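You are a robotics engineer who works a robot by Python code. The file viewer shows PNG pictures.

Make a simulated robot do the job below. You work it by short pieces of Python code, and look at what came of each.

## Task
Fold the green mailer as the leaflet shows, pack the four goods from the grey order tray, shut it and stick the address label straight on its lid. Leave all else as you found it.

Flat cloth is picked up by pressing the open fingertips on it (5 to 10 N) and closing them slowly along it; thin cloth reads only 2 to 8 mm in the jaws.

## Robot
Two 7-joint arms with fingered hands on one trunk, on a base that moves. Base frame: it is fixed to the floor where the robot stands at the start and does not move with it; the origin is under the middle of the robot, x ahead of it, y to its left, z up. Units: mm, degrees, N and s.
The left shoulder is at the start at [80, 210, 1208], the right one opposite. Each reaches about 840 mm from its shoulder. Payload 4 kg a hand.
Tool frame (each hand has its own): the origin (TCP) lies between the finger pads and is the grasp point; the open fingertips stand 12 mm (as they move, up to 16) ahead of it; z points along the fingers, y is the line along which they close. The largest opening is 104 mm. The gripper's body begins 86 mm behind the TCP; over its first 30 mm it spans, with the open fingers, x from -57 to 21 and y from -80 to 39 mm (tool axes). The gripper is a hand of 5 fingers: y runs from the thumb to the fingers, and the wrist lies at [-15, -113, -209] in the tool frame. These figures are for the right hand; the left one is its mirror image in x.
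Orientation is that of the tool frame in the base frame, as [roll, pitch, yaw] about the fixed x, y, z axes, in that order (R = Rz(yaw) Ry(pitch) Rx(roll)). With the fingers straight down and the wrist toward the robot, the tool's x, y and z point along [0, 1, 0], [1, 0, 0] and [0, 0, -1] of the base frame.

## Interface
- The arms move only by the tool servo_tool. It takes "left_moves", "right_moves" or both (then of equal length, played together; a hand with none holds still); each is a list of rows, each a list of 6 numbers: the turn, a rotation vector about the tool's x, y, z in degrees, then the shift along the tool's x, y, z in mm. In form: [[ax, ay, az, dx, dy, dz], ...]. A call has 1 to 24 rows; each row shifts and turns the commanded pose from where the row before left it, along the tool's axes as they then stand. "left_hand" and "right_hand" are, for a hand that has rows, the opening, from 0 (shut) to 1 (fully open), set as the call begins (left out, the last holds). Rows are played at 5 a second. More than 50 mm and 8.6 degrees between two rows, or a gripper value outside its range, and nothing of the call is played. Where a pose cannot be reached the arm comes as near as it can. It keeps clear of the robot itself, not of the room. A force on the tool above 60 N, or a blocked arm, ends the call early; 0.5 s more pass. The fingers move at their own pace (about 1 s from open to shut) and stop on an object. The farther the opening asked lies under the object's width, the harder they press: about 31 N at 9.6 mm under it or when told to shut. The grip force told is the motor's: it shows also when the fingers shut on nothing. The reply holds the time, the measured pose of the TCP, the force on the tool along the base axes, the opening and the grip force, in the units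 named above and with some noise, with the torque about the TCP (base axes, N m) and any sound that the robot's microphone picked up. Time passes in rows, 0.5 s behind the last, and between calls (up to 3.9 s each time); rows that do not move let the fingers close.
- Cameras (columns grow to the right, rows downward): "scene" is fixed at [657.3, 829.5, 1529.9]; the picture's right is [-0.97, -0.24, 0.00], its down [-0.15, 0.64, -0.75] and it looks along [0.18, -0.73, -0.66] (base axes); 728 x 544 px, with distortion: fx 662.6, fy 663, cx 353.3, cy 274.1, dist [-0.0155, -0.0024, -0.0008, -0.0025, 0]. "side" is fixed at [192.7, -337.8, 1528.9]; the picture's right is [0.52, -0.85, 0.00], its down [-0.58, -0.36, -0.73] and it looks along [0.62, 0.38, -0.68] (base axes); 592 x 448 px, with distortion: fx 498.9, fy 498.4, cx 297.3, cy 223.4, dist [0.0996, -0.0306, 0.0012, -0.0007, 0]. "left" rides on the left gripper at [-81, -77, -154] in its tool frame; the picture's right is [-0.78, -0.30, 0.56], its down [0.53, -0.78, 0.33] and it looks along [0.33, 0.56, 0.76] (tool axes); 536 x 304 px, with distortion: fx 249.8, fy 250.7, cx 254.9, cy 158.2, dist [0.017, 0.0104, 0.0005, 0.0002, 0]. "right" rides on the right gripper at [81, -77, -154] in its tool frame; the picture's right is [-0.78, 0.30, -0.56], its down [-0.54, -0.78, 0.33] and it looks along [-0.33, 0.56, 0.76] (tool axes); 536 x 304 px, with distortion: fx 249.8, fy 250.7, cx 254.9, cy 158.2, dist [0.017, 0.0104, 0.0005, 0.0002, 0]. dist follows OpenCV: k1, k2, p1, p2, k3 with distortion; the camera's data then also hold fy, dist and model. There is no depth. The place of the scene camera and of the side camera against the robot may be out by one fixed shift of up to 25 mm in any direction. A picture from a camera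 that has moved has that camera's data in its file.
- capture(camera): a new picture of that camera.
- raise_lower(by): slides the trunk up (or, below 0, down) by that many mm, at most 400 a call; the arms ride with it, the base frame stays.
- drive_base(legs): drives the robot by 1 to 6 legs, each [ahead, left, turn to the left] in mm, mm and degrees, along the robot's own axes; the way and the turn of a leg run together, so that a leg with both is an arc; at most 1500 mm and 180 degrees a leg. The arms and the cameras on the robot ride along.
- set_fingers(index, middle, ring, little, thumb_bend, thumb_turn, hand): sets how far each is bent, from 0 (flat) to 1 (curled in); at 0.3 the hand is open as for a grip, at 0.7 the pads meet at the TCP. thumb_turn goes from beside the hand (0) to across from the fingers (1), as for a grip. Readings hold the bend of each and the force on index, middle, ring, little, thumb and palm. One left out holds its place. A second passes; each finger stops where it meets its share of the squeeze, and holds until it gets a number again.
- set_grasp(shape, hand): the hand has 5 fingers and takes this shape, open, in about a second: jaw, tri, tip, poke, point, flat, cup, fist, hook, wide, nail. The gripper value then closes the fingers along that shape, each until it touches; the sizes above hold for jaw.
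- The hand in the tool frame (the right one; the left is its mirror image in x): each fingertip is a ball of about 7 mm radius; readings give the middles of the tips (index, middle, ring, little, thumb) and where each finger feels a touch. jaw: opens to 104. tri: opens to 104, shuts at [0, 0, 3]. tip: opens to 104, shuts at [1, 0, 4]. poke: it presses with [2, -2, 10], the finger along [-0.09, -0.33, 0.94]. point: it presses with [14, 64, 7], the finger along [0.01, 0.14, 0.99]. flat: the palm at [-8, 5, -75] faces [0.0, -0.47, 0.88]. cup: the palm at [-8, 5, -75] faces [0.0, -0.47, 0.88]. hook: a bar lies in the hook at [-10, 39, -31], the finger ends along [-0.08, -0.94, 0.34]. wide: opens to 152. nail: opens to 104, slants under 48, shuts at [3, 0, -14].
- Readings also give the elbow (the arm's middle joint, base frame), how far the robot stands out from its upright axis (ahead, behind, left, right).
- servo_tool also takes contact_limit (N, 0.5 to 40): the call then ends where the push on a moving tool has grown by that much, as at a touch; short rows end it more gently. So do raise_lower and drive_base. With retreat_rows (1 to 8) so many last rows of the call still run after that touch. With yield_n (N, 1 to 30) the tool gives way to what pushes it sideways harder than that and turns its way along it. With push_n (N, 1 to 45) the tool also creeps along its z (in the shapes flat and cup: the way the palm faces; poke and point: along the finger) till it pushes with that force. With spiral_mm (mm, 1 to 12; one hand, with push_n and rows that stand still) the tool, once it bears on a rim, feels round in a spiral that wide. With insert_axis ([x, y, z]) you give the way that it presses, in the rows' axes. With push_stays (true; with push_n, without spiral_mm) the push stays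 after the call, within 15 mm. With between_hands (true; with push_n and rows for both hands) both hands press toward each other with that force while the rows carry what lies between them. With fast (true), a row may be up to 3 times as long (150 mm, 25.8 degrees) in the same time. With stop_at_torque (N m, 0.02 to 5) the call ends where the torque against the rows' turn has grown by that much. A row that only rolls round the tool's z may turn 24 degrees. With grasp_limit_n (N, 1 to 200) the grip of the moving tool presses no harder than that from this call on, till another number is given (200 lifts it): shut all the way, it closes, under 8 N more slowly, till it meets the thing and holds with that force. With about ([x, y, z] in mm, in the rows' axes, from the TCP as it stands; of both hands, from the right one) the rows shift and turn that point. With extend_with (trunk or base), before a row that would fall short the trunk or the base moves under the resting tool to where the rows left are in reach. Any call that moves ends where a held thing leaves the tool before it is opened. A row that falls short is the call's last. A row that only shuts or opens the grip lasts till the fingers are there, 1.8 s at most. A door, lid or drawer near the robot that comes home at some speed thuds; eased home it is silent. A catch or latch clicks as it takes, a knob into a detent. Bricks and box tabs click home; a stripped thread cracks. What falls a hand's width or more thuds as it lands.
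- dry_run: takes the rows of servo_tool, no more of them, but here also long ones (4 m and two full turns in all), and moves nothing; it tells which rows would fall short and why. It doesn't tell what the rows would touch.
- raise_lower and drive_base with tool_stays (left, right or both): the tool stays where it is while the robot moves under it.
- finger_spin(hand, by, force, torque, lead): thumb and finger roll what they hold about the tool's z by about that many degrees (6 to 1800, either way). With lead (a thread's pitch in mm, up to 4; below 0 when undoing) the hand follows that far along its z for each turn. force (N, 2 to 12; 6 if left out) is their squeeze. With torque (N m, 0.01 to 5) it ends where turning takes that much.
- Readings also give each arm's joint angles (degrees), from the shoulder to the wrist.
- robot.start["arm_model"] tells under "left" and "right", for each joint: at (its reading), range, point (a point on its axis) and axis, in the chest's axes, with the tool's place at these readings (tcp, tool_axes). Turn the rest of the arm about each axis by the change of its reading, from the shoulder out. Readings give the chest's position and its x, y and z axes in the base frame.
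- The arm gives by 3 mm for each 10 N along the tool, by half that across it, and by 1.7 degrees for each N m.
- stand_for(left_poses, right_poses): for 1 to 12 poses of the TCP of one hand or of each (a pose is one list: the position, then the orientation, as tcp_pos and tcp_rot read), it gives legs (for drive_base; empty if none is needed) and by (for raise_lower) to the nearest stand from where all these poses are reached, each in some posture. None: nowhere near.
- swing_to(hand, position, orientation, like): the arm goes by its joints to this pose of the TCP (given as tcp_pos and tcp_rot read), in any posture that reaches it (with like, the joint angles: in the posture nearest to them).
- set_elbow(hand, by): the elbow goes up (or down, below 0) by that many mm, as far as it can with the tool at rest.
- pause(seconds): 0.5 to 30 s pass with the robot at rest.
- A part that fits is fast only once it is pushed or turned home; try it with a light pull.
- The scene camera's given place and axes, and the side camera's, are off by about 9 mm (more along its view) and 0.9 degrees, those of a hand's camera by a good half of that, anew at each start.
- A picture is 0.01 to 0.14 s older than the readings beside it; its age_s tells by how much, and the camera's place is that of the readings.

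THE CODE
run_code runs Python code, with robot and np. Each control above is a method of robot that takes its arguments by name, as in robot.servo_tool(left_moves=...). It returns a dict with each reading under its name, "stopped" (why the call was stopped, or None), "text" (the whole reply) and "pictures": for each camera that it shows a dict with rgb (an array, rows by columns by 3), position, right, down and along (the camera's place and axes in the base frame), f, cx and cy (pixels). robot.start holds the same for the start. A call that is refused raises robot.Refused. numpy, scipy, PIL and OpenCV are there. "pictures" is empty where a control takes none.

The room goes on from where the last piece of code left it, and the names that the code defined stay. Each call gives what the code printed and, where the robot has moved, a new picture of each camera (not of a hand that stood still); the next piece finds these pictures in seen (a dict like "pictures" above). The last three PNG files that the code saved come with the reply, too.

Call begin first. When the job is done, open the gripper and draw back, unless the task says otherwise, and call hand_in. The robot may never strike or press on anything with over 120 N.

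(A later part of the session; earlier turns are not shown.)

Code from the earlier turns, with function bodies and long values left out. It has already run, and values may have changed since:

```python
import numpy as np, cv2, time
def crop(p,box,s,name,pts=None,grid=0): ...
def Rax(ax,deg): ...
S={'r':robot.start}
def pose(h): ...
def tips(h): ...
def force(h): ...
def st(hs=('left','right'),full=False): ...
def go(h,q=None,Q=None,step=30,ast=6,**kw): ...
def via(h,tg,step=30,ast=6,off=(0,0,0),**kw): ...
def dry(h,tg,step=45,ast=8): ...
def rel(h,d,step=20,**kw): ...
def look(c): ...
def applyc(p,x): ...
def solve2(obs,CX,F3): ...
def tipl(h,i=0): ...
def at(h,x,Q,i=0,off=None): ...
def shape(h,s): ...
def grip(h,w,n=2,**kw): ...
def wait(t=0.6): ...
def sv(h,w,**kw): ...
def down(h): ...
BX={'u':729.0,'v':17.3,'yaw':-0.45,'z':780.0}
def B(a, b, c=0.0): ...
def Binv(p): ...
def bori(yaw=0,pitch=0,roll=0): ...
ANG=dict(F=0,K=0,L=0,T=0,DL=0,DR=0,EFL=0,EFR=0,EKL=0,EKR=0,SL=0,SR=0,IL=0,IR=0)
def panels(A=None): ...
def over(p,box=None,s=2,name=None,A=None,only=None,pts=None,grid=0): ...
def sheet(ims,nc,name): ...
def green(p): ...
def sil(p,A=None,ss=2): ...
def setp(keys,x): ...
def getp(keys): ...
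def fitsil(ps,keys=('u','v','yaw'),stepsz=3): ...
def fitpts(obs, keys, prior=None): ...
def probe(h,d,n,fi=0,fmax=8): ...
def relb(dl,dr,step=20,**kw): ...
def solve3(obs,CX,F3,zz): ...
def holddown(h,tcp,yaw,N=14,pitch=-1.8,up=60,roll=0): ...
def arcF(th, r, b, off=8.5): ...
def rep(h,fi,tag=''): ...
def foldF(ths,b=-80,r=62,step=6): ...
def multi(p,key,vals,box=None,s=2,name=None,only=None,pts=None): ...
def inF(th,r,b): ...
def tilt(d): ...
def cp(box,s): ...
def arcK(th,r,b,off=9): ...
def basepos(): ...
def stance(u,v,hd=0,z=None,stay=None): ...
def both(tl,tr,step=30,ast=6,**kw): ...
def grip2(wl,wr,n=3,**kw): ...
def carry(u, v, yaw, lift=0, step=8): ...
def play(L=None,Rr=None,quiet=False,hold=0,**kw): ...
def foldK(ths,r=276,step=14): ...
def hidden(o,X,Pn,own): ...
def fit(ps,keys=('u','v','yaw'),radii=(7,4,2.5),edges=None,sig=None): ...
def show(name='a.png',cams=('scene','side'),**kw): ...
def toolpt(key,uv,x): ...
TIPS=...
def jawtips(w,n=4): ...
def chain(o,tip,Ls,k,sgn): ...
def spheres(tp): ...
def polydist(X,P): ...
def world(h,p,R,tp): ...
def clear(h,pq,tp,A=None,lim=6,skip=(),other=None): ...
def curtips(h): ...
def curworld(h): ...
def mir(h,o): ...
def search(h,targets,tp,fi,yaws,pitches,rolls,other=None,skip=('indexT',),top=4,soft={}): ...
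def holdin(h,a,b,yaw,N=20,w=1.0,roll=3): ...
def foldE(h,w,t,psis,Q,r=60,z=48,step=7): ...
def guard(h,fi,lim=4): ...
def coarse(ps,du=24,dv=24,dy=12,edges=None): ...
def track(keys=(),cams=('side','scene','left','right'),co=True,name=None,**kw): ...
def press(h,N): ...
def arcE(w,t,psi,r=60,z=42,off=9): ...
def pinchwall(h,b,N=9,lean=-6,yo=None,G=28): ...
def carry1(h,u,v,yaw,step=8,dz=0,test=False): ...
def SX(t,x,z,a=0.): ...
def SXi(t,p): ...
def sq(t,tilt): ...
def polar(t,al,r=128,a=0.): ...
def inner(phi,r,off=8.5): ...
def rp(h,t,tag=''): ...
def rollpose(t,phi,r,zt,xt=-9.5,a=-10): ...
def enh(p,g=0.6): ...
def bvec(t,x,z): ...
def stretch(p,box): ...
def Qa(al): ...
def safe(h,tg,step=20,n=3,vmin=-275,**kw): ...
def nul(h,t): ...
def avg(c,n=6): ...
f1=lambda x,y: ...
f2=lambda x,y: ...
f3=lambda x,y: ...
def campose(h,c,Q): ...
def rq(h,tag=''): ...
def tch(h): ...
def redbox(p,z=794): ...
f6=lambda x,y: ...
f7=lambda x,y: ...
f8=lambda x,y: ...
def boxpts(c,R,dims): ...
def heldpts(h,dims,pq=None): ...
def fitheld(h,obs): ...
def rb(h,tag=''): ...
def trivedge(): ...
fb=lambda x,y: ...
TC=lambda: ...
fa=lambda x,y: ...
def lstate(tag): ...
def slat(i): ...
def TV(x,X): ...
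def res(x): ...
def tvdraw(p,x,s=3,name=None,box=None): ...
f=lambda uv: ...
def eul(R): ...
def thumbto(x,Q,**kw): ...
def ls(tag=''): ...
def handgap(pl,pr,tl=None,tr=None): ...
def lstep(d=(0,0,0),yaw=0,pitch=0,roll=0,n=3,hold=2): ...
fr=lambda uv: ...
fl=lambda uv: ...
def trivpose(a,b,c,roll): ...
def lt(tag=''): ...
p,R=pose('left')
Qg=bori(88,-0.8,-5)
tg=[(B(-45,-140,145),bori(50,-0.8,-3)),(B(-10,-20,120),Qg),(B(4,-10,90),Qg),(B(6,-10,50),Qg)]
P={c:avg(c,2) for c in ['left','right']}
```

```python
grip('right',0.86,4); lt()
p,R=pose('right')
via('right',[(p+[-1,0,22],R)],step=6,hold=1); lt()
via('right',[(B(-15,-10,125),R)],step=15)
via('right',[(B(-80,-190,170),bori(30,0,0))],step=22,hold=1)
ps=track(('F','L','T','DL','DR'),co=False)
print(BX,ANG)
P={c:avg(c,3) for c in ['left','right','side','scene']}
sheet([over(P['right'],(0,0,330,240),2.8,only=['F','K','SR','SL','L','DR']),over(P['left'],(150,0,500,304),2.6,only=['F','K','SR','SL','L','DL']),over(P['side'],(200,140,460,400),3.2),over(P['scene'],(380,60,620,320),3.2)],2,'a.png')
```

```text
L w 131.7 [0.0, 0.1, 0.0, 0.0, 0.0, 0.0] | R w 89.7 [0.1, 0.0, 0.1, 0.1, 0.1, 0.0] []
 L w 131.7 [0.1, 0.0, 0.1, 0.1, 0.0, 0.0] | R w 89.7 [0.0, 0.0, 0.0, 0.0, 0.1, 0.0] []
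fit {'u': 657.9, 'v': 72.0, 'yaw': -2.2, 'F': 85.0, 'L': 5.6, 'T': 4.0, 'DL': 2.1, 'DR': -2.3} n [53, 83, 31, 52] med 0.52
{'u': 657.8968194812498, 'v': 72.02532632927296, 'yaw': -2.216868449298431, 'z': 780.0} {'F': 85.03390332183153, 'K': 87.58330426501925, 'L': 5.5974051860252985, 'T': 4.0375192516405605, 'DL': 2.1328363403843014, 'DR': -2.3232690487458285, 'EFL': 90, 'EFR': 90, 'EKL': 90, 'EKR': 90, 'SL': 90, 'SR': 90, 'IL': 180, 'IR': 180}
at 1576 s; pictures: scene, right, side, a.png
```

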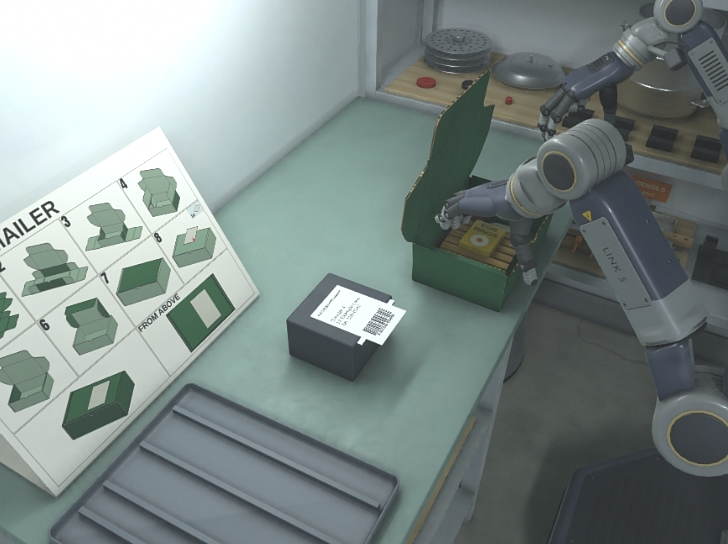

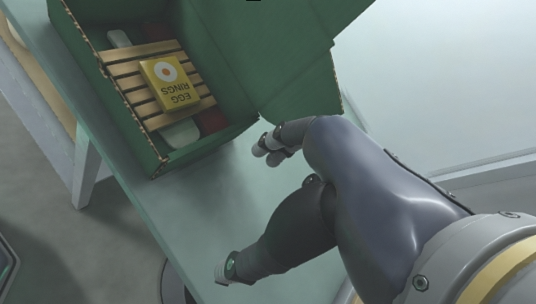

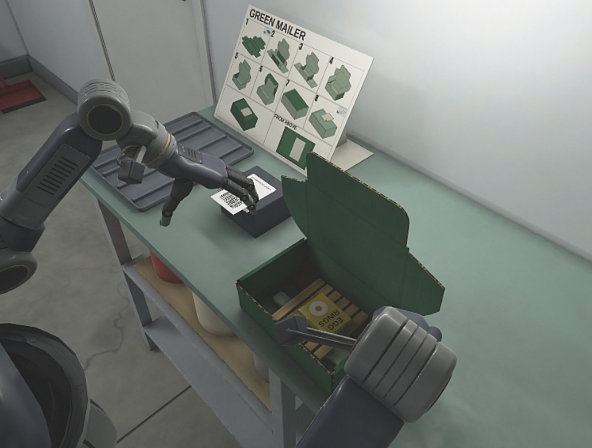

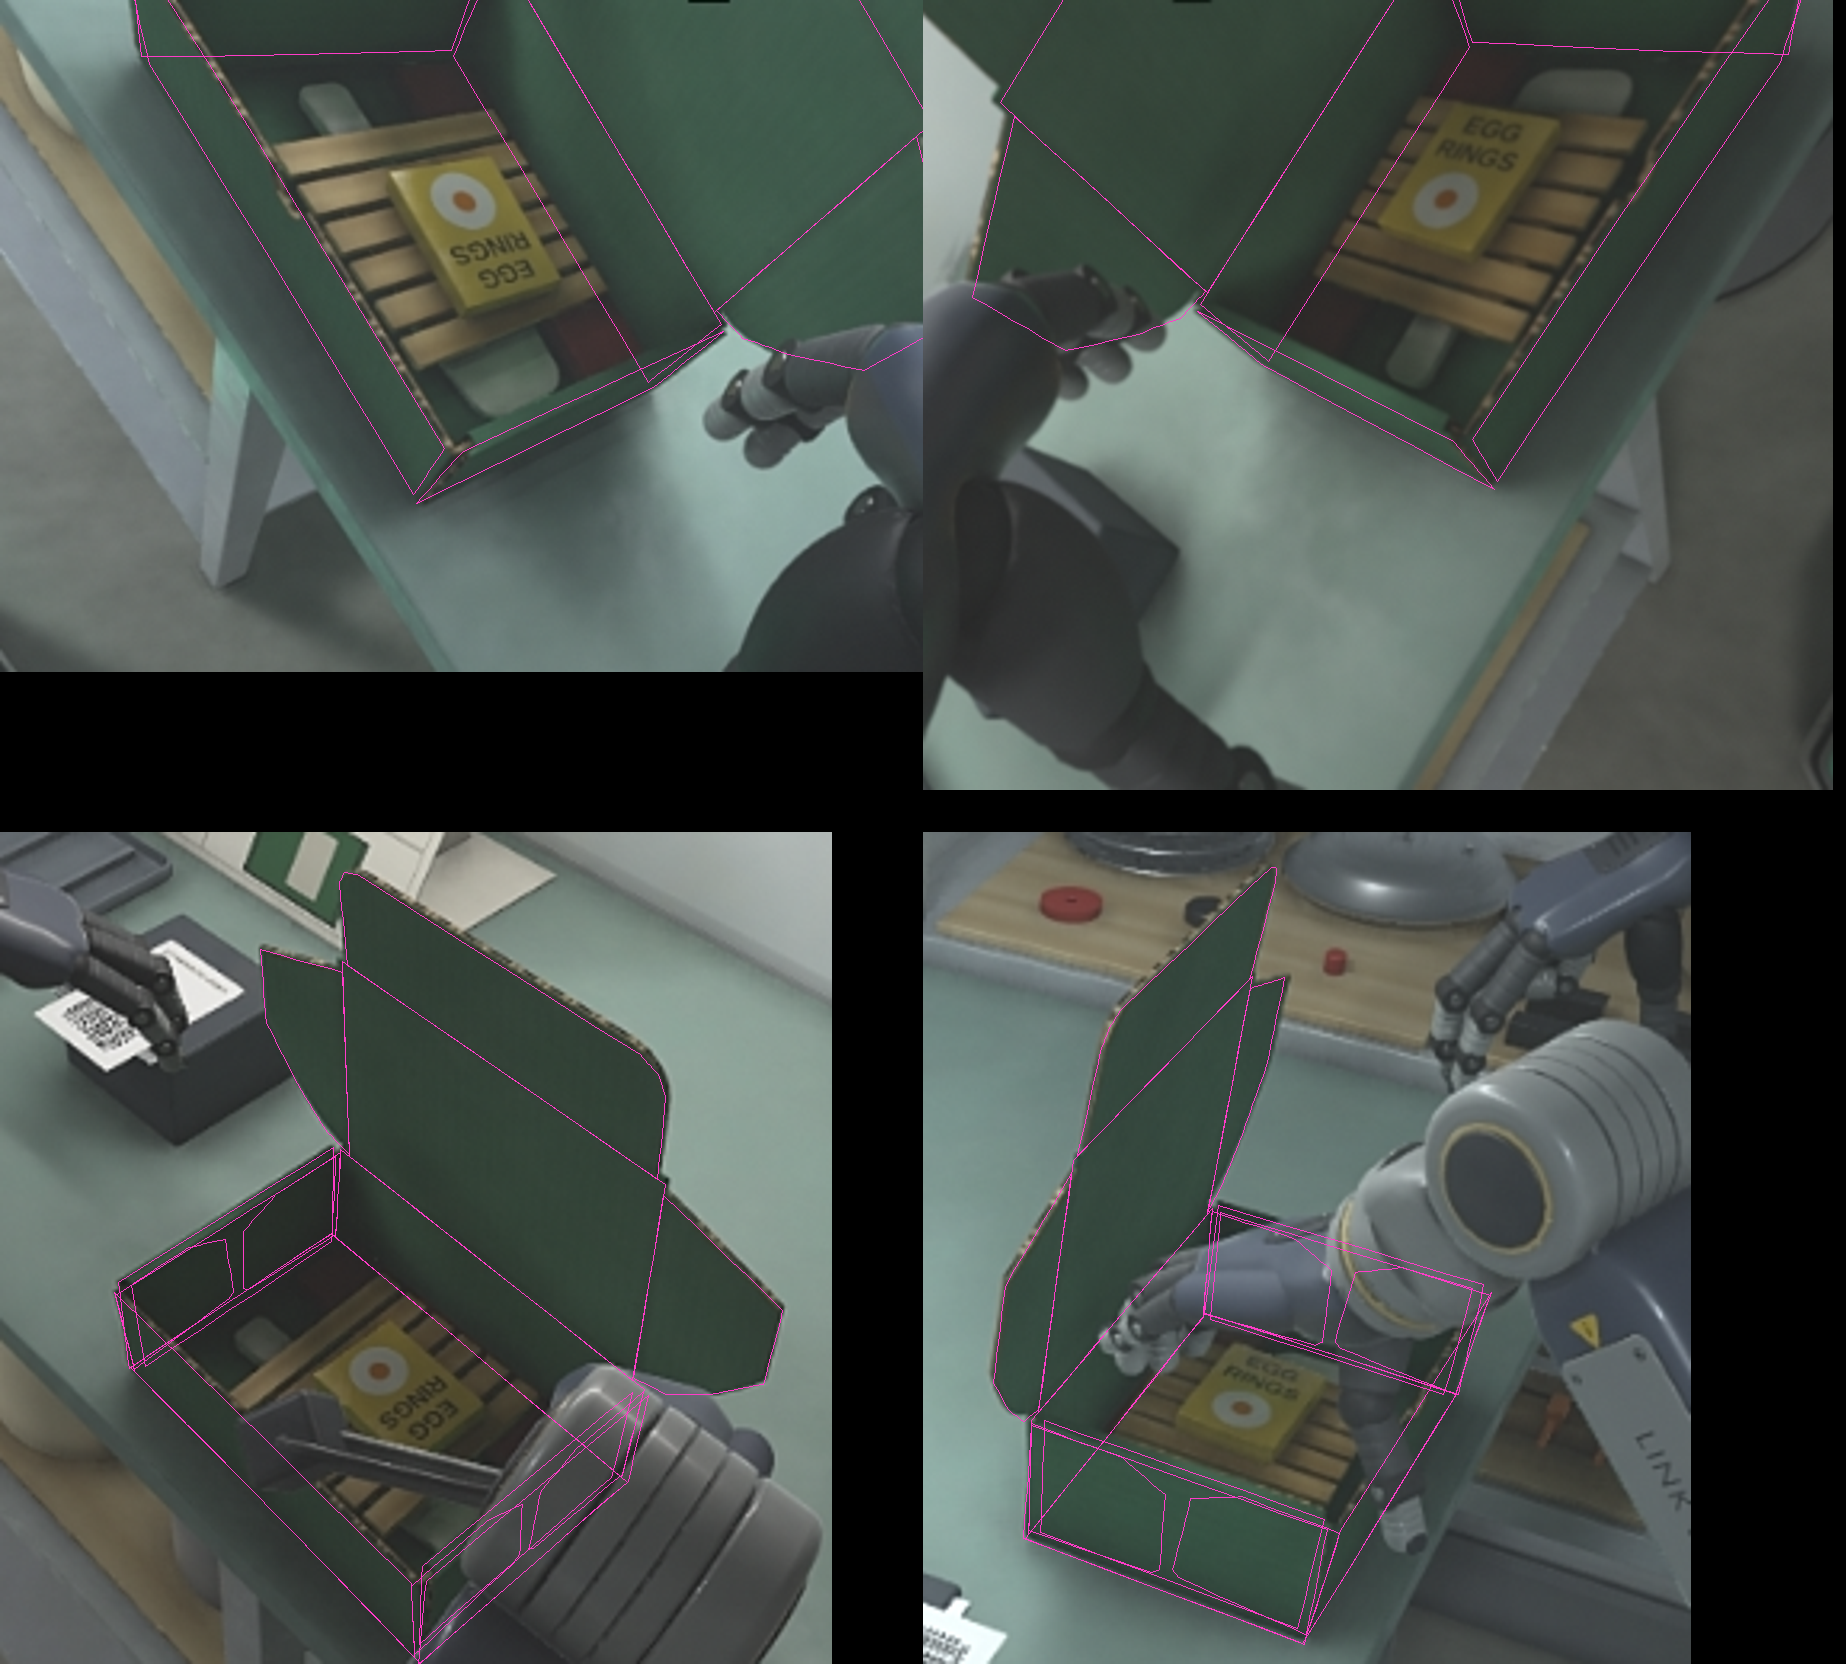

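```python
code='''
def lidfr(A=None):
    A={**ANG,**(A or {})}; c=lambda d:np.cos(np.radians(d)); s=lambda d:np.sin(np.radians(d))
    o=np.array([77+74.5*c(A['K']),0,74.5*s(A['K'])]); a2=A['K']+A['L']
    return o,np.array([c(a2),0,s(a2)]),np.array([-s(a2),0,c(a2)])
def arcD(t,D,r=54,s=103,off=8.5,A=None):
    o,d2,n2=lidfr(A); Y=np.array([0,t,0.]); c,sn=np.cos(np.radians(D)),np.sin(np.radians(D))
    return B(*(o+s*d2+106.5*Y+r*(Y*c+n2*sn)+off*(Y*sn-n2*c)))
def measD(t,x,off=8.5,A=None):
    o,d2,n2=lidfr(A); q=Binv(x)-o; e=t*q[1]-106.5; n=q@n2; R=np.hypot(e,n)
    return round(float(np.degrees(np.arctan2(n,e)+np.arcsin(off/R))),1),round(float(np.sqrt(R*R-off*off)),1),round(float(q@d2),1)
def holdpose(h,b,a=80,c=238,roll=10,yo=3):
    sg=1 if h=='right' else -1
    return B(a,b,c),bori(yo*sg,0,roll*sg)
def mind(h,pq,tp,A,other,skip=('index','indexT')):
    r=clear(h,pq,tp,A=A,lim=60,other=other); r={k:v for k,v in r.items() if not (k.split('-')[0] in skip and k.split('-')[1] in ('DL','DR'))}
    k=min(r,key=r.get); return r[k],k
'''
open('h18.py','w').write(code); exec(code)
AV={'L':90-ANG['K'],'T':0}
for t,h,o in ((1,'left','right'),(-1,'right','left')):
    hp=holdpose(o,-5*t); ow=world(o,*hp,jawtips(0.02))
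    print(o,clear(o,hp,jawtips(0.02),A=AV,lim=8))
    tp=TIPS['point']; off=mir(h,tp[0])
    for yaw in (20,40,60,80):
        for tilt in (0,20,40):
            out=[]
            for D in (-8,30,60,90,130):
                Q=bori(-t*yaw,-tilt,0); pq=at(h,arcD(t,D,A=AV),Q,off=off)
                out.append(mind(h,pq,tp,{**AV,'DL' if t>0 else 'DR':max(D,0)},ow))
            print(h,yaw,tilt,out)
```

```text
right {'indexT-L': 5, 'middleT-L': 4, 'ringT-L': 6, 'thumbT-L': 6, 'index-T': 2, 'indexT-T': -1, 'middle-T': 4, 'middleT-T': 0, 'ring-T': 6, 'ringT-T': 2, 'little-T': 6, 'littleT-T': 4, 'thumb-T': 1, 'thumbT-T': 0}
left 20 0 [(9, 'thumbT-DL'), (13, 'thumbT-DL'), (13, 'thumbT-DL'), (18, 'thumbT-DL'), (27, 'thumbT-DL')]
left 20 20 [(13, 'thumbT-DL'), (16, 'thumbT-DL'), (17, 'thumbT-DL'), (22, 'thumbT-DL'), (32, 'thumbT-DL')]
left 20 40 [(16, 'thumbT-DL'), (19, 'thumbT-DL'), (20, 'thumbT-DL'), (26, 'thumbT-DL'), (36, 'thumbT-DL')]
left 40 0 [(8, 'thumbT-DL'), (12, 'thumbT-DL'), (16, 'thumbT-DL'), (22, 'thumbT-DL'), (31, 'thumbT-DL')]
left 40 20 [(10, 'thumbT-DL'), (16, 'thumbT-DL'), (20, 'thumbT-DL'), (27, 'thumbT-DL'), (37, 'thumbT-DL')]
left 40 40 [(13, 'thumbT-DL'), (19, 'thumbT-DL'), (23, 'thumbT-DL'), (31, 'thumbT-DL'), (38, 'indexT-L')]
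left 60 0 [(8, 'thumbT-DL'), (14, 'thumbT-DL'), (20, 'thumbT-DL'), (27, 'thumbT-DL'), (31, 'ring-T')]
left 60 20 [(10, 'thumbT-DL'), (18, 'thumbT-DL'), (25, 'thumbT-DL'), (32, 'thumbT-DL'), (38, 'indexT-L')]
left 60 40 [(13, 'thumbT-DL'), (21, 'thumbT-DL'), (28, 'thumbT-DL'), (36, 'thumbT-DL'), (38, 'indexT-L')]
left 80 0 [(12, 'thumbT-DL'), (18, 'thumbT-DL'), (25, 'thumbT-DL'), (31, 'thumbT-DL'), (13, 'ring-L')]
left 80 20 [(15, 'thumbT-DL'), (22, 'thumbT-DL'), (30, 'thumbT-DL'), (37, 'thumbT-DL'), (25, 'ring-L')]
left 80 40 [(18, 'thumbT-DL'), (26, 'thumbT-DL'), (33, 'thumbT-DL'), (40, 'thumbT-DL'), (29, 'ring-L')]
left {'indexT-L': 5, 'middleT-L': 4, 'ringT-L': 6, 'thumbT-L': 6, 'index-T': 2, 'indexT-T': -1, 'middle-T': 4, 'middleT-T': 0, 'ring-T': 6, 'ringT-T': 2, 'little-T': 6, 'littleT-T': 4, 'thumb-T': 1, 'thumbT-T': 0}
right 20 0 [(9, 'thumbT-DR'), (13, 'thumbT-DR'), (13, 'thumbT-DR'), (18, 'thumbT-DR'), (27, 'thumbT-DR')]
right 20 20 [(13, 'thumbT-DR'), (16, 'thumbT-DR'), (17, 'thumbT-DR'), (22, 'thumbT-DR'), (32, 'thumbT-DR')]
right 20 40 [(16, 'thumbT-DR'), (19, 'thumbT-DR'), (20, 'thumbT-DR'), (26, 'thumbT-DR'), (36, 'thumbT-DR')]
right 40 0 [(8, 'thumbT-DR'), (12, 'thumbT-DR'), (16, 'thumbT-DR'), (22, 'thumbT-DR'), (31, 'thumbT-DR')]
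right 40 20 [(10, 'thumbT-DR'), (16, 'thumbT-DR'), (20, 'thumbT-DR'), (27, 'thumbT-DR'), (37, 'thumbT-DR')]
right 40 40 [(13, 'thumbT-DR'), (19, 'thumbT-DR'), (23, 'thumbT-DR'), (31, 'thumbT-DR'), (38, 'indexT-L')]
right 60 0 [(8, 'thumbT-DR'), (14, 'thumbT-DR'), (20, 'thumbT-DR'), (27, 'thumbT-DR'), (31, 'ring-T')]
right 60 20 [(-1, 'wrist-shelf'), (1, 'wrist-shelf'), (19, 'wrist-shelf'), (32, 'thumbT-DR'), (38, 'indexT-L')]
right 60 40 [(-29, 'wrist-shelf'), (-26, 'wrist-shelf'), (-9, 'wrist-shelf'), (18, 'wrist-shelf'), (38, 'indexT-L')]
right 80 0 [(12, 'thumbT-DR'), (18, 'thumbT-DR'), (25, 'thumbT-DR'), (31, 'thumbT-DR'), (13, 'ring-L')]
right 80 20 [(-23, 'wrist-shelf'), (-21, 'wrist-shelf'), (-3, 'wrist-shelf'), (23, 'wrist-shelf'), (25, 'ring-L')]
right 80 40 [(-54, 'wrist-shelf'), (-52, 'wrist-shelf'), (-35, 'wrist-shelf'), (-8, 'wrist-shelf'), (28, 'wrist-shelf')]
at 1576 s; pictures: none, as the robot has not moved
```

```python
shape('left','point'); shape('right','jaw'); grip('right',0.5,2)
stance(142,80,z=1360); st()
def Dpose(h,t,D,r=None):
    f=np.clip(D/130,0,1); Q=bori(-t*(20+30*f),-(5+15*f),0)
    return at(h,arcD(t,D,r=(56-5*f) if r is None else r),Q,off=mir(h,tipl(h)) if False else tipl(h))
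hp=holdpose('right',-5,a=69)
print(dry('right',[(hp[0]+[-20,0,95],hp[1]),hp]).split('\n')[0])
print(dry('left',[Dpose('left',1,D) for D in (-15,30,60,90,130)]).split('\n')[0])
print(tipl('left'),np.array(S['r']['left_fingertips']))
print(Binv(panels()['T'][[0,3]][0]),Binv(panels()['T'][3]))
```

```text
base [ 138.4   87.4    0.1 1358.9]
L p [ 592.   235.7 1094. ] rot [ -0.2  -0.5 -31.2] F [0.3 0.5 0.1] w 0.1 ff [0.0, 0.1, 0.0, 0.1, 0.0, 0.0]
R p [ 572.8 -145.6 1090.4] rot [-0.1 -0.2 28.6] F [ 0.3 -0.4  0.4] w 51.9 ff [0.1, 0.0, 0.0, 0.0, 0.0, 0.0]
every row is in reach
every row is in reach
[-12.7  59.2   3. ] [[-12.7  59.2   3. ]
 [  9.9  -6.9 -58. ]
 [ 25.4  -8.6 -62. ]
 [ 37.   -9.1 -66.9]
 [-18.7  30.9 -26.9]]
[  71.9 -102.   223.2] [ 63.1 -87.  292.2]
at 1584 s; pictures: scene, right, left, side
```

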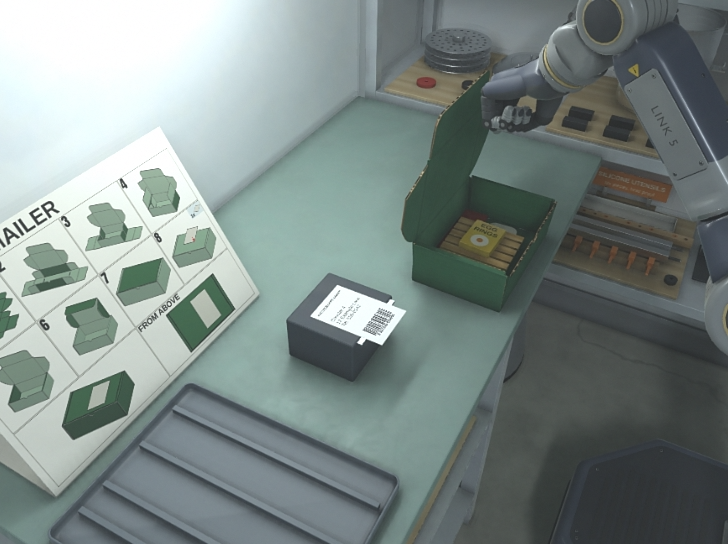

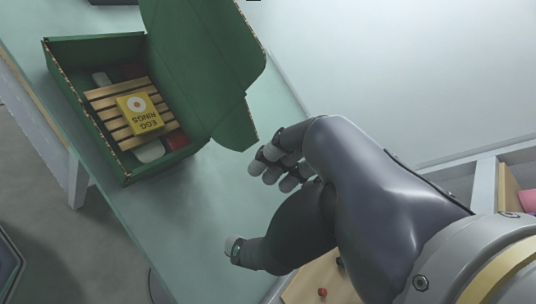

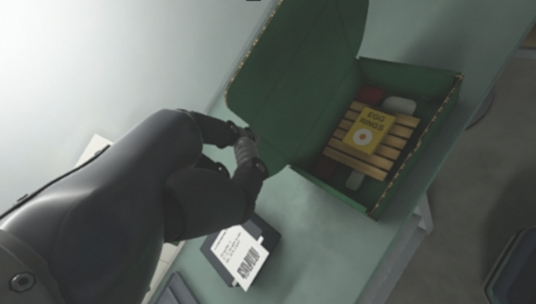

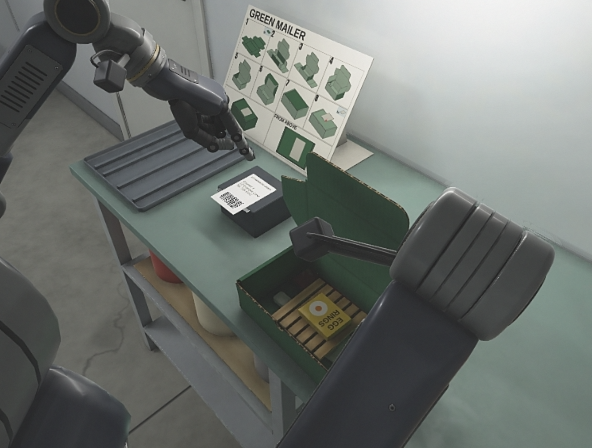

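```python
via('left',[(B(-10,250,300),bori(-20,-5,0))],step=25)
hp=holdpose('right',-5,a=70)
via('right',[(B(-30,-100,335),bori(12,0,5)),(B(62,-5,330),hp[1])],step=25,hold=1)
ps=track(('L','T'),co=False)
o,d2,n2=lidfr(); a0=(o+149*d2)[0]-1.5; print('a0',a0)
hp=holdpose('right',-5,a=a0)
via('right',[(B(a0-5,-5,285),hp[1]),hp],step=12,hold=1); st(('right',))
grip('right',0,7,grasp_limit_n=24); st(('right',)); print([Binv(t) for t in tips('right')])
P={c:look(c) for c in ['left','right','side','scene']}
sheet([over(P['right'],(60,0,400,304),2.6,only=['L','T','DL']),over(P['left'],(150,0,500,304),2.6,only=['L','T','DL']),over(P['side'],(200,60,480,340),3.),over(P['scene'],(380,20,640,300),3.)],2,'a.png')
```

```text
fit {'u': 658.6, 'v': 71.1, 'yaw': -2.3, 'L': 6.1, 'T': 1.8} n [43, 59, 46, 63] med 0.47
a0 69.08426144105978
R p [ 726.3   64.3 1017.4] rot [9.9 0.1 0.9] F [ 0.2  1.4 -0.6] w 51.9 ff [0.0, 0.1, 0.0, 0.0, 0.0, 0.0]
R p [ 726.9   63.9 1017.3] rot [ 9.8 -0.1  0.7] F [ 0.5 -0.8 -0.6] w 0.1 ff [12.5, 4.7, 4.9, 0.1, 21.8, 0.1]
[array([ 72.6,   2.7, 233.9]), array([ 72.4, -14.7, 232.1]), array([ 72.3, -31.4, 231.3]), array([ 72.6, -49. , 242.3]), array([ 59.7,  -3.6, 234.2])]
at 1595 s; pictures: scene, right, left, side, a.png
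```

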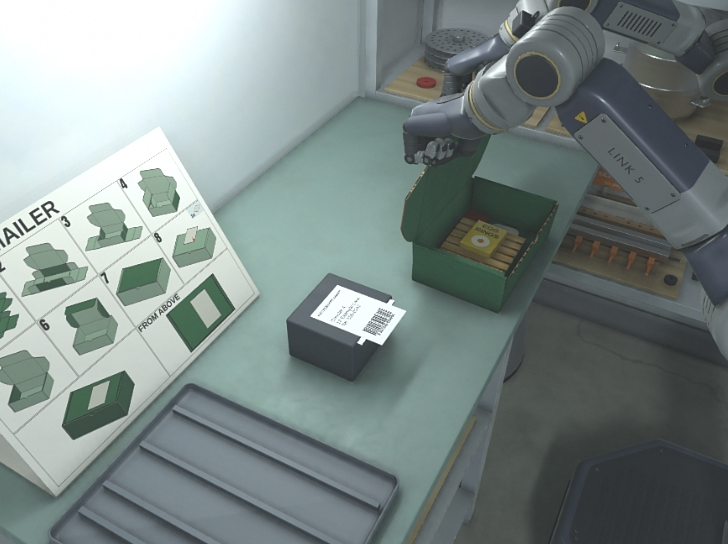

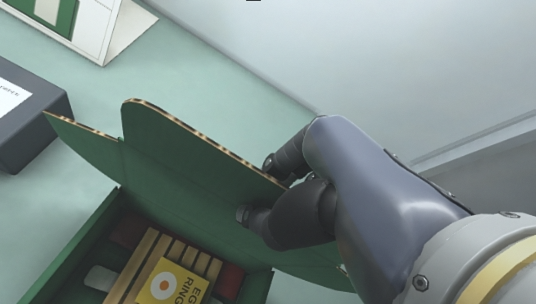

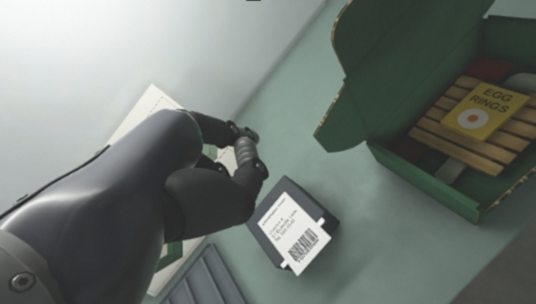

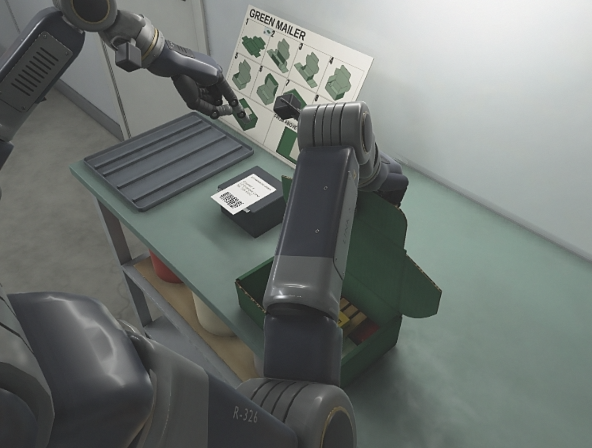

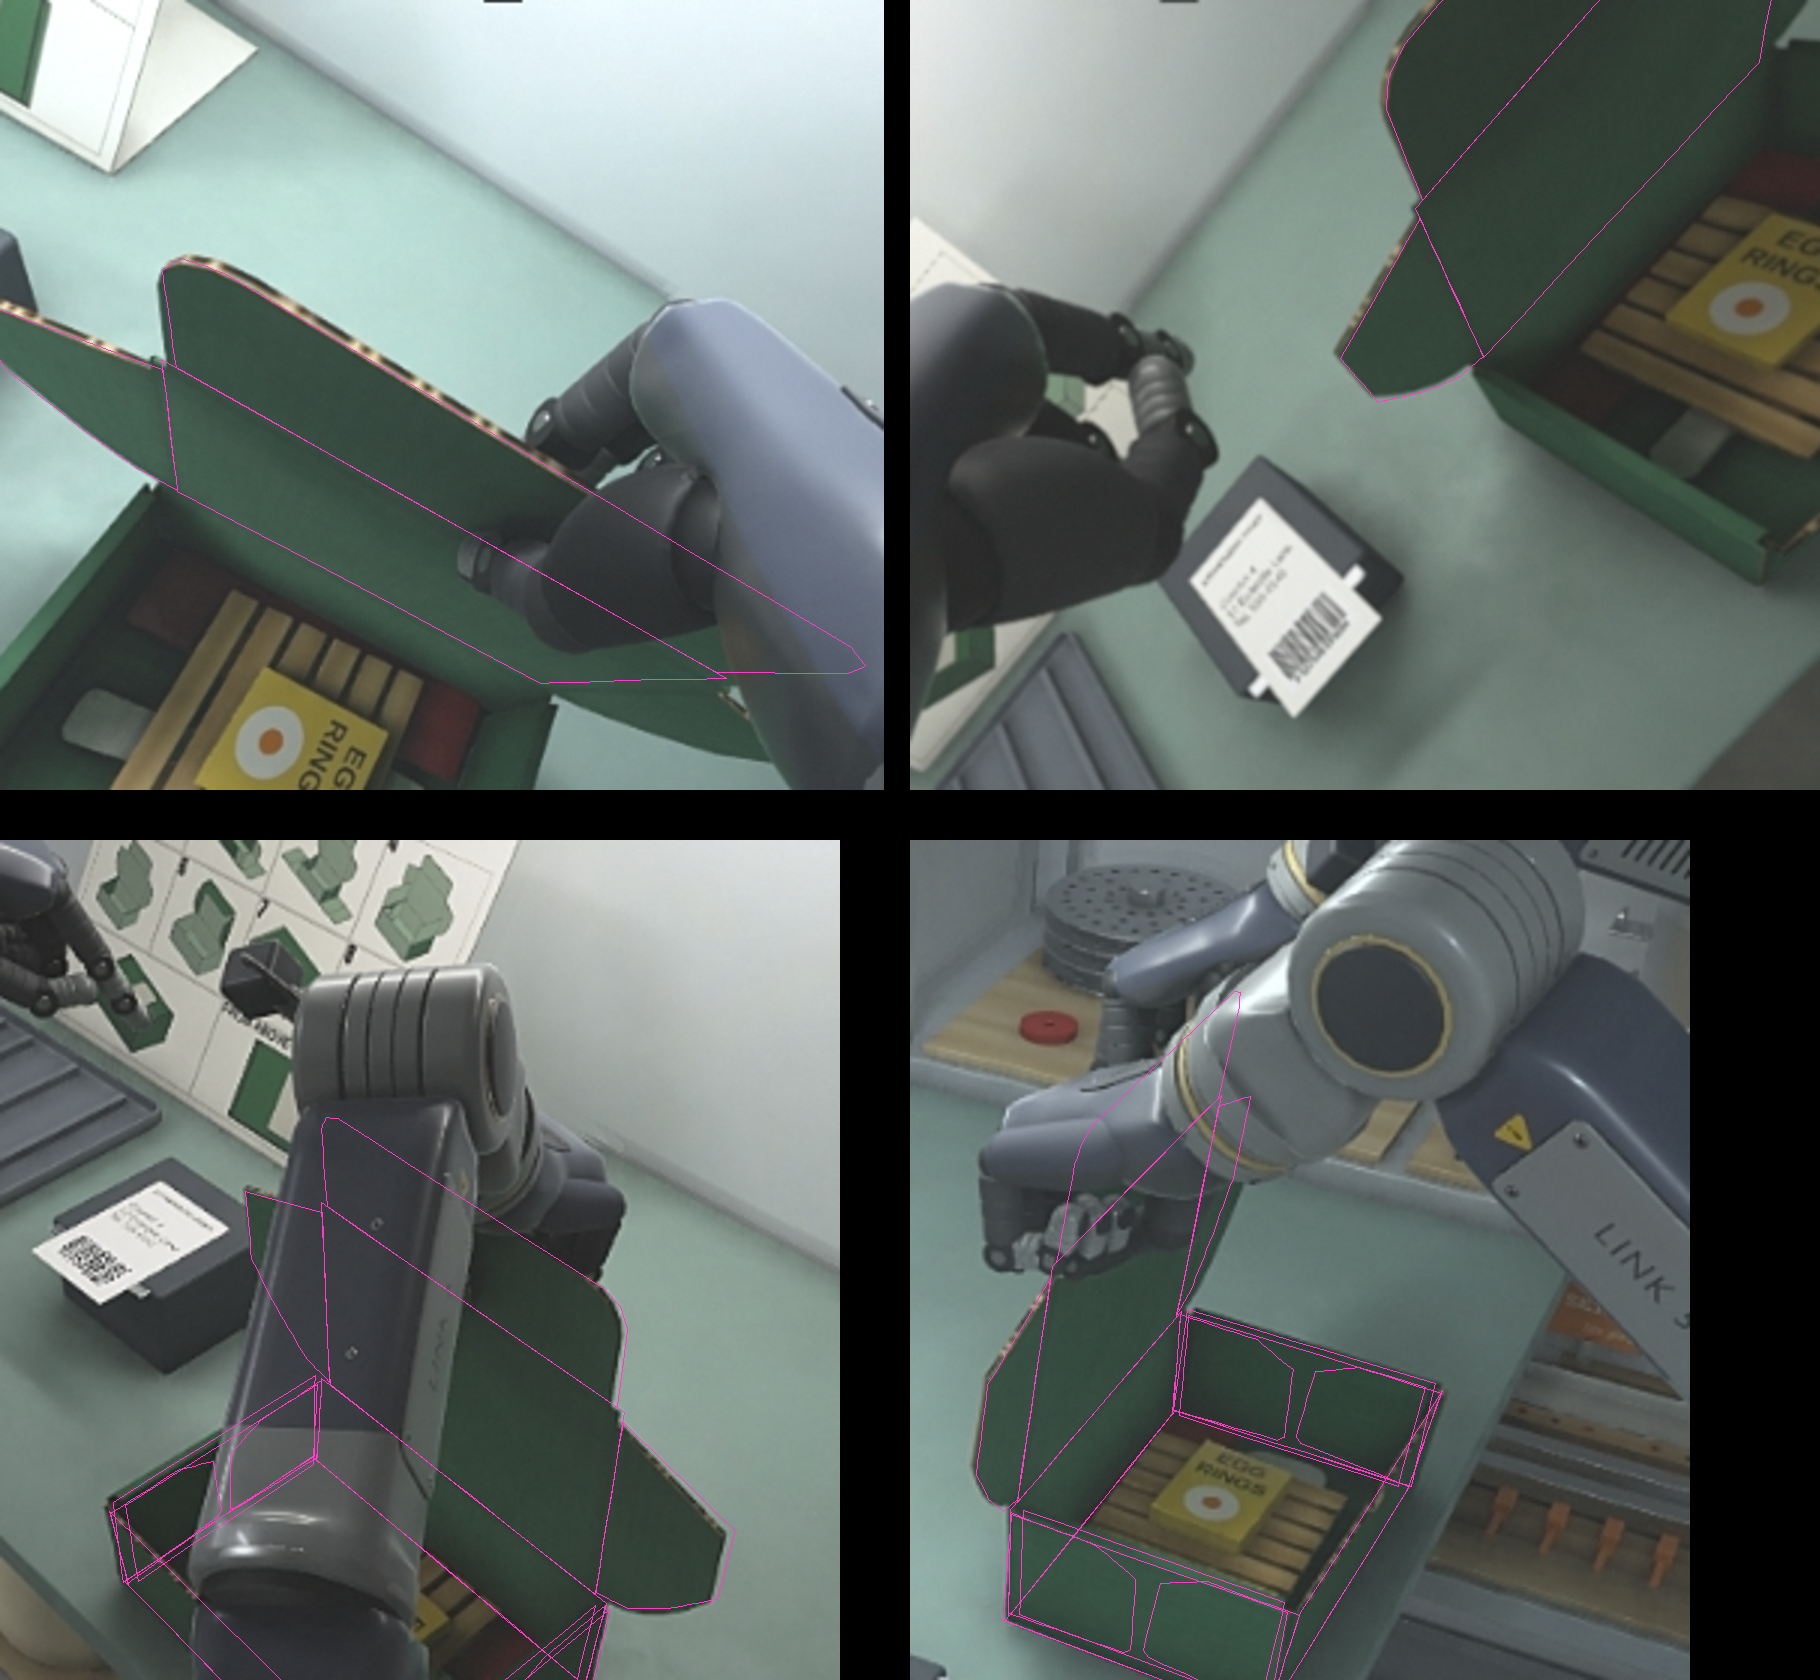

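```python
p,R=pose('right')
go('right',p+bvec(12,0,0) if 'bvec' in globals() and False else p+Rax('z',BX['yaw'])@[12,0,0],R,step=3,hold=1)
rel('right',(0,0,-0.5),push_n=5,push_stays=True,hold=5); st(('right',)); print([Binv(t) for t in tips('right')[[0,4]]])
am=np.mean([Binv(t)[0] for t in tips('right')[[0,4]]])
ANG['L']=float(90-ANG['K']+np.degrees(np.arctan2(lidfr()[0][0]-am,160))); ANG['T']=0; print(ANG['L'])
d0=Dpose('left',1,-14)
print(clear('left',d0,curtips('left'),lim=10,other=curworld('right')))
via('left',[(d0[0]+[-10,25,70],d0[1]),(d0[0]+[0,0,35],d0[1]),d0],step=18,hold=1)
print(measD(1,tips('left')[0]),S['r']['left_finger forces'],force('right'))
ps=track(('L','T','DL'),co=False)
P={c:look(c) for c in ['left','right','side','scene']}
sheet([over(P['right'],(0,0,340,304),2.6,only=['L','T','DL']),over(P['left'],(150,0,500,304),2.6,only=['L','T','DL']),over(P['side'],(200,60,480,340),3.),over(P['scene'],(340,40,600,320),3.)],2,'a.png')
```

```text
R p [ 738.8   62.8 1018.4] rot [ 9.8 -0.3  0.6] F [ 0.2 -1.2  4.7] w 0.1 ff [13.3, 4.3, 4.4, 0.3, 22.6, 0.0]
[array([ 84.5,   2. , 235. ]), array([ 72.6,  -4.7, 235.2])]
2.9904660287609683
{'index-DL': 5, 'thumb-DL': 8, 'thumbT-DL': 2}
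(-15.0, 56.1, 106.2) [0.0, 0.1, 0.0, 0.0, 0.0, 0.1] [ 0.1 -1.3  4.1]
fit {'u': 656.3, 'v': 70.1, 'yaw': -3.4, 'L': 2.9, 'T': -3.5, 'DL': -0.2} n [35, 73, 34, 61] med 0.56
at 1600 s; pictures: scene, right, left, side, a.png
```

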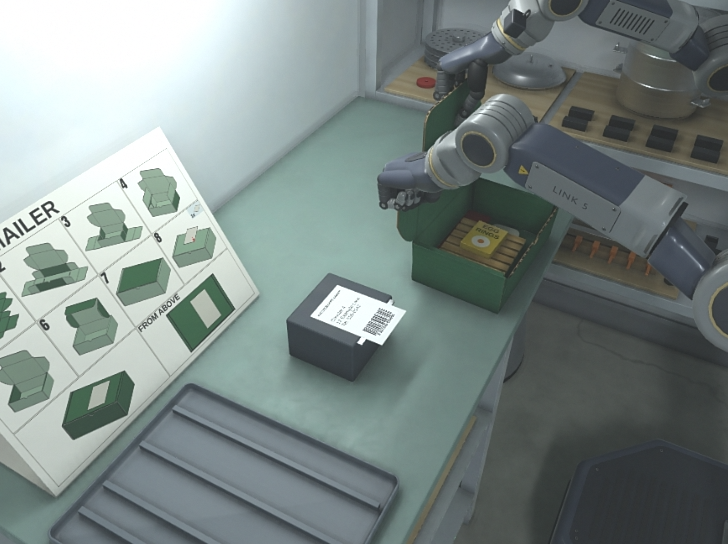

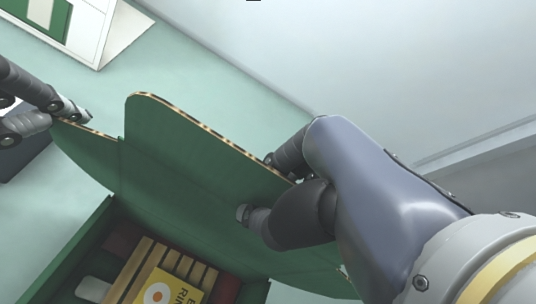

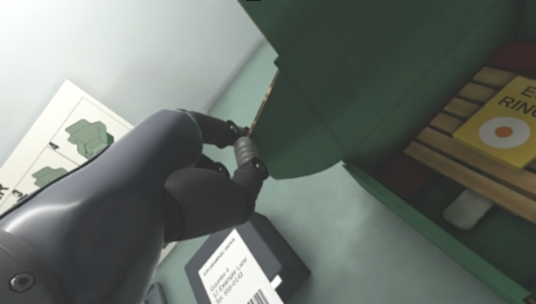

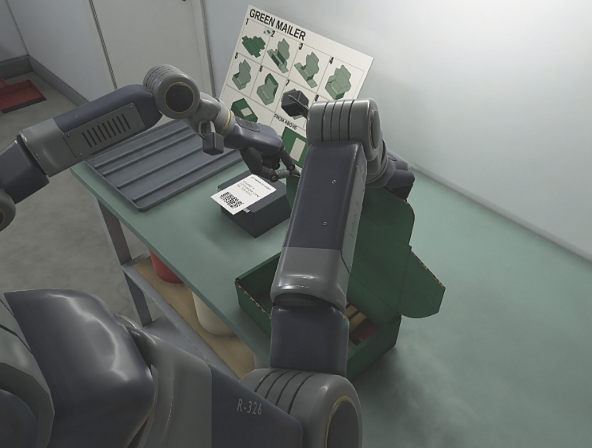

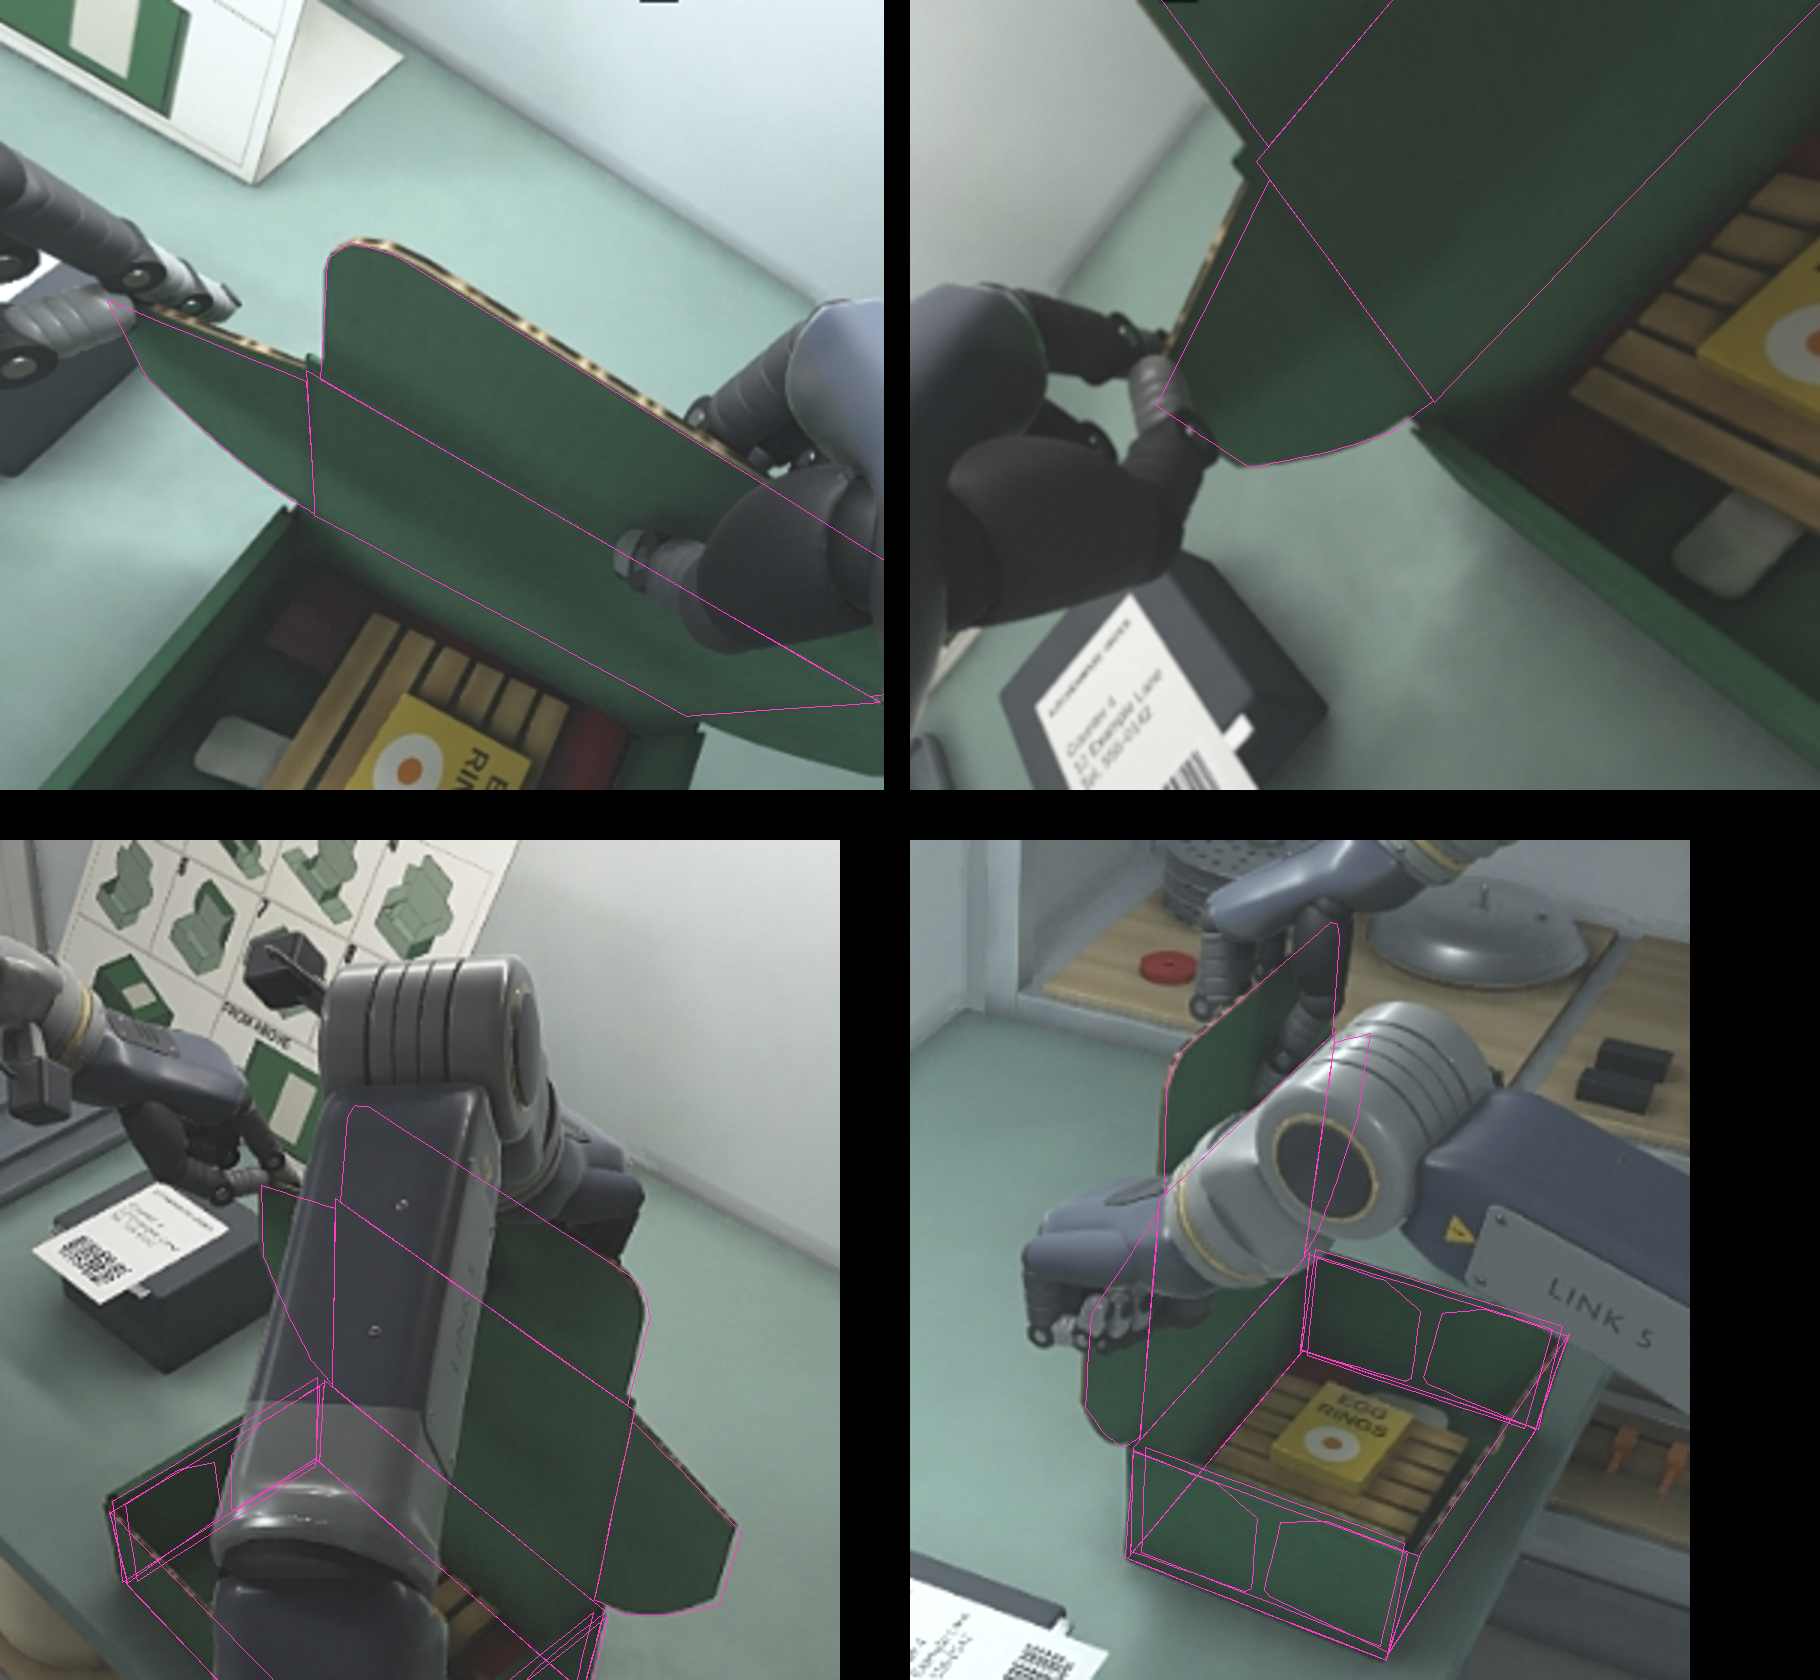

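```python
def foldD(h,t,Ds,lim=7):
    o='left' if h=='right' else 'right'
    for D in Ds:
        via(h,[Dpose(h,t,D)],step=6,ast=3,hold=1,off=tipl(h))
        print(D,measD(t,tips(h)[0]),S['r'][h+'_finger forces'],force(h),'| hold',force(o))
        guard(h,0,lim)
foldD('left',1,(0,15,30,45,60,75,90))
P={c:look(c) for c in ['left','right','side','scene']}
ANG['DL']=90
sheet([over(P['right'],(0,0,340,304),2.6,only=['L','T','DL']),over(P['left'],(150,0,500,304),2.6,only=['L','T','DL']),over(P['side'],(200,60,480,340),3.),over(P['scene'],(340,40,600,320),3.)],2,'a.png')
```

```text
0 (-4.6, 54.6, 104.9) [1.0, 0.1, 0.0, 0.1, 0.0, 0.1] [ 1.5 -0.4  0.1] | hold [-1.4 -1.6  4.7]
15 (16.0, 58.4, 103.1) [2.4, 0.0, 0.0, 0.0, 0.1, 0.0] [ 2.3 -0.2  1.3] | hold [-2.7 -1.5  4.2]
30 (30.0, 53.8, 101.7) [1.9, 0.0, 0.0, 0.1, 0.0, 0.0] [1.7 0.8 0.9] | hold [-2.  -1.8  5.8]
45 (46.0, 52.6, 103.4) [1.8, 0.0, 0.1, 0.0, 0.0, 0.0] [1.7 1.  0.8] | hold [-2.  -0.1  5. ]
60 (59.0, 53.7, 103.2) [2.0, 0.1, 0.0, 0.0, 0.0, 0.1] [1.8 1.8 0.2] | hold [-1.3 -0.5  3.9]
75 (73.0, 55.5, 104.4) [2.1, 0.0, 0.0, 0.0, 0.0, 0.1] [ 1.1  1.8 -0.5] | hold [ 0.1 -0.1  4.8]
90 (92.6, 51.9, 100.5) [1.6, 0.0, 0.1, 0.0, 0.0, 0.0] [-0.3  1.7  0.4] | hold [ 0.2 -0.3  4.3]
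at 1608 s; pictures: scene, left, side, a.png
```

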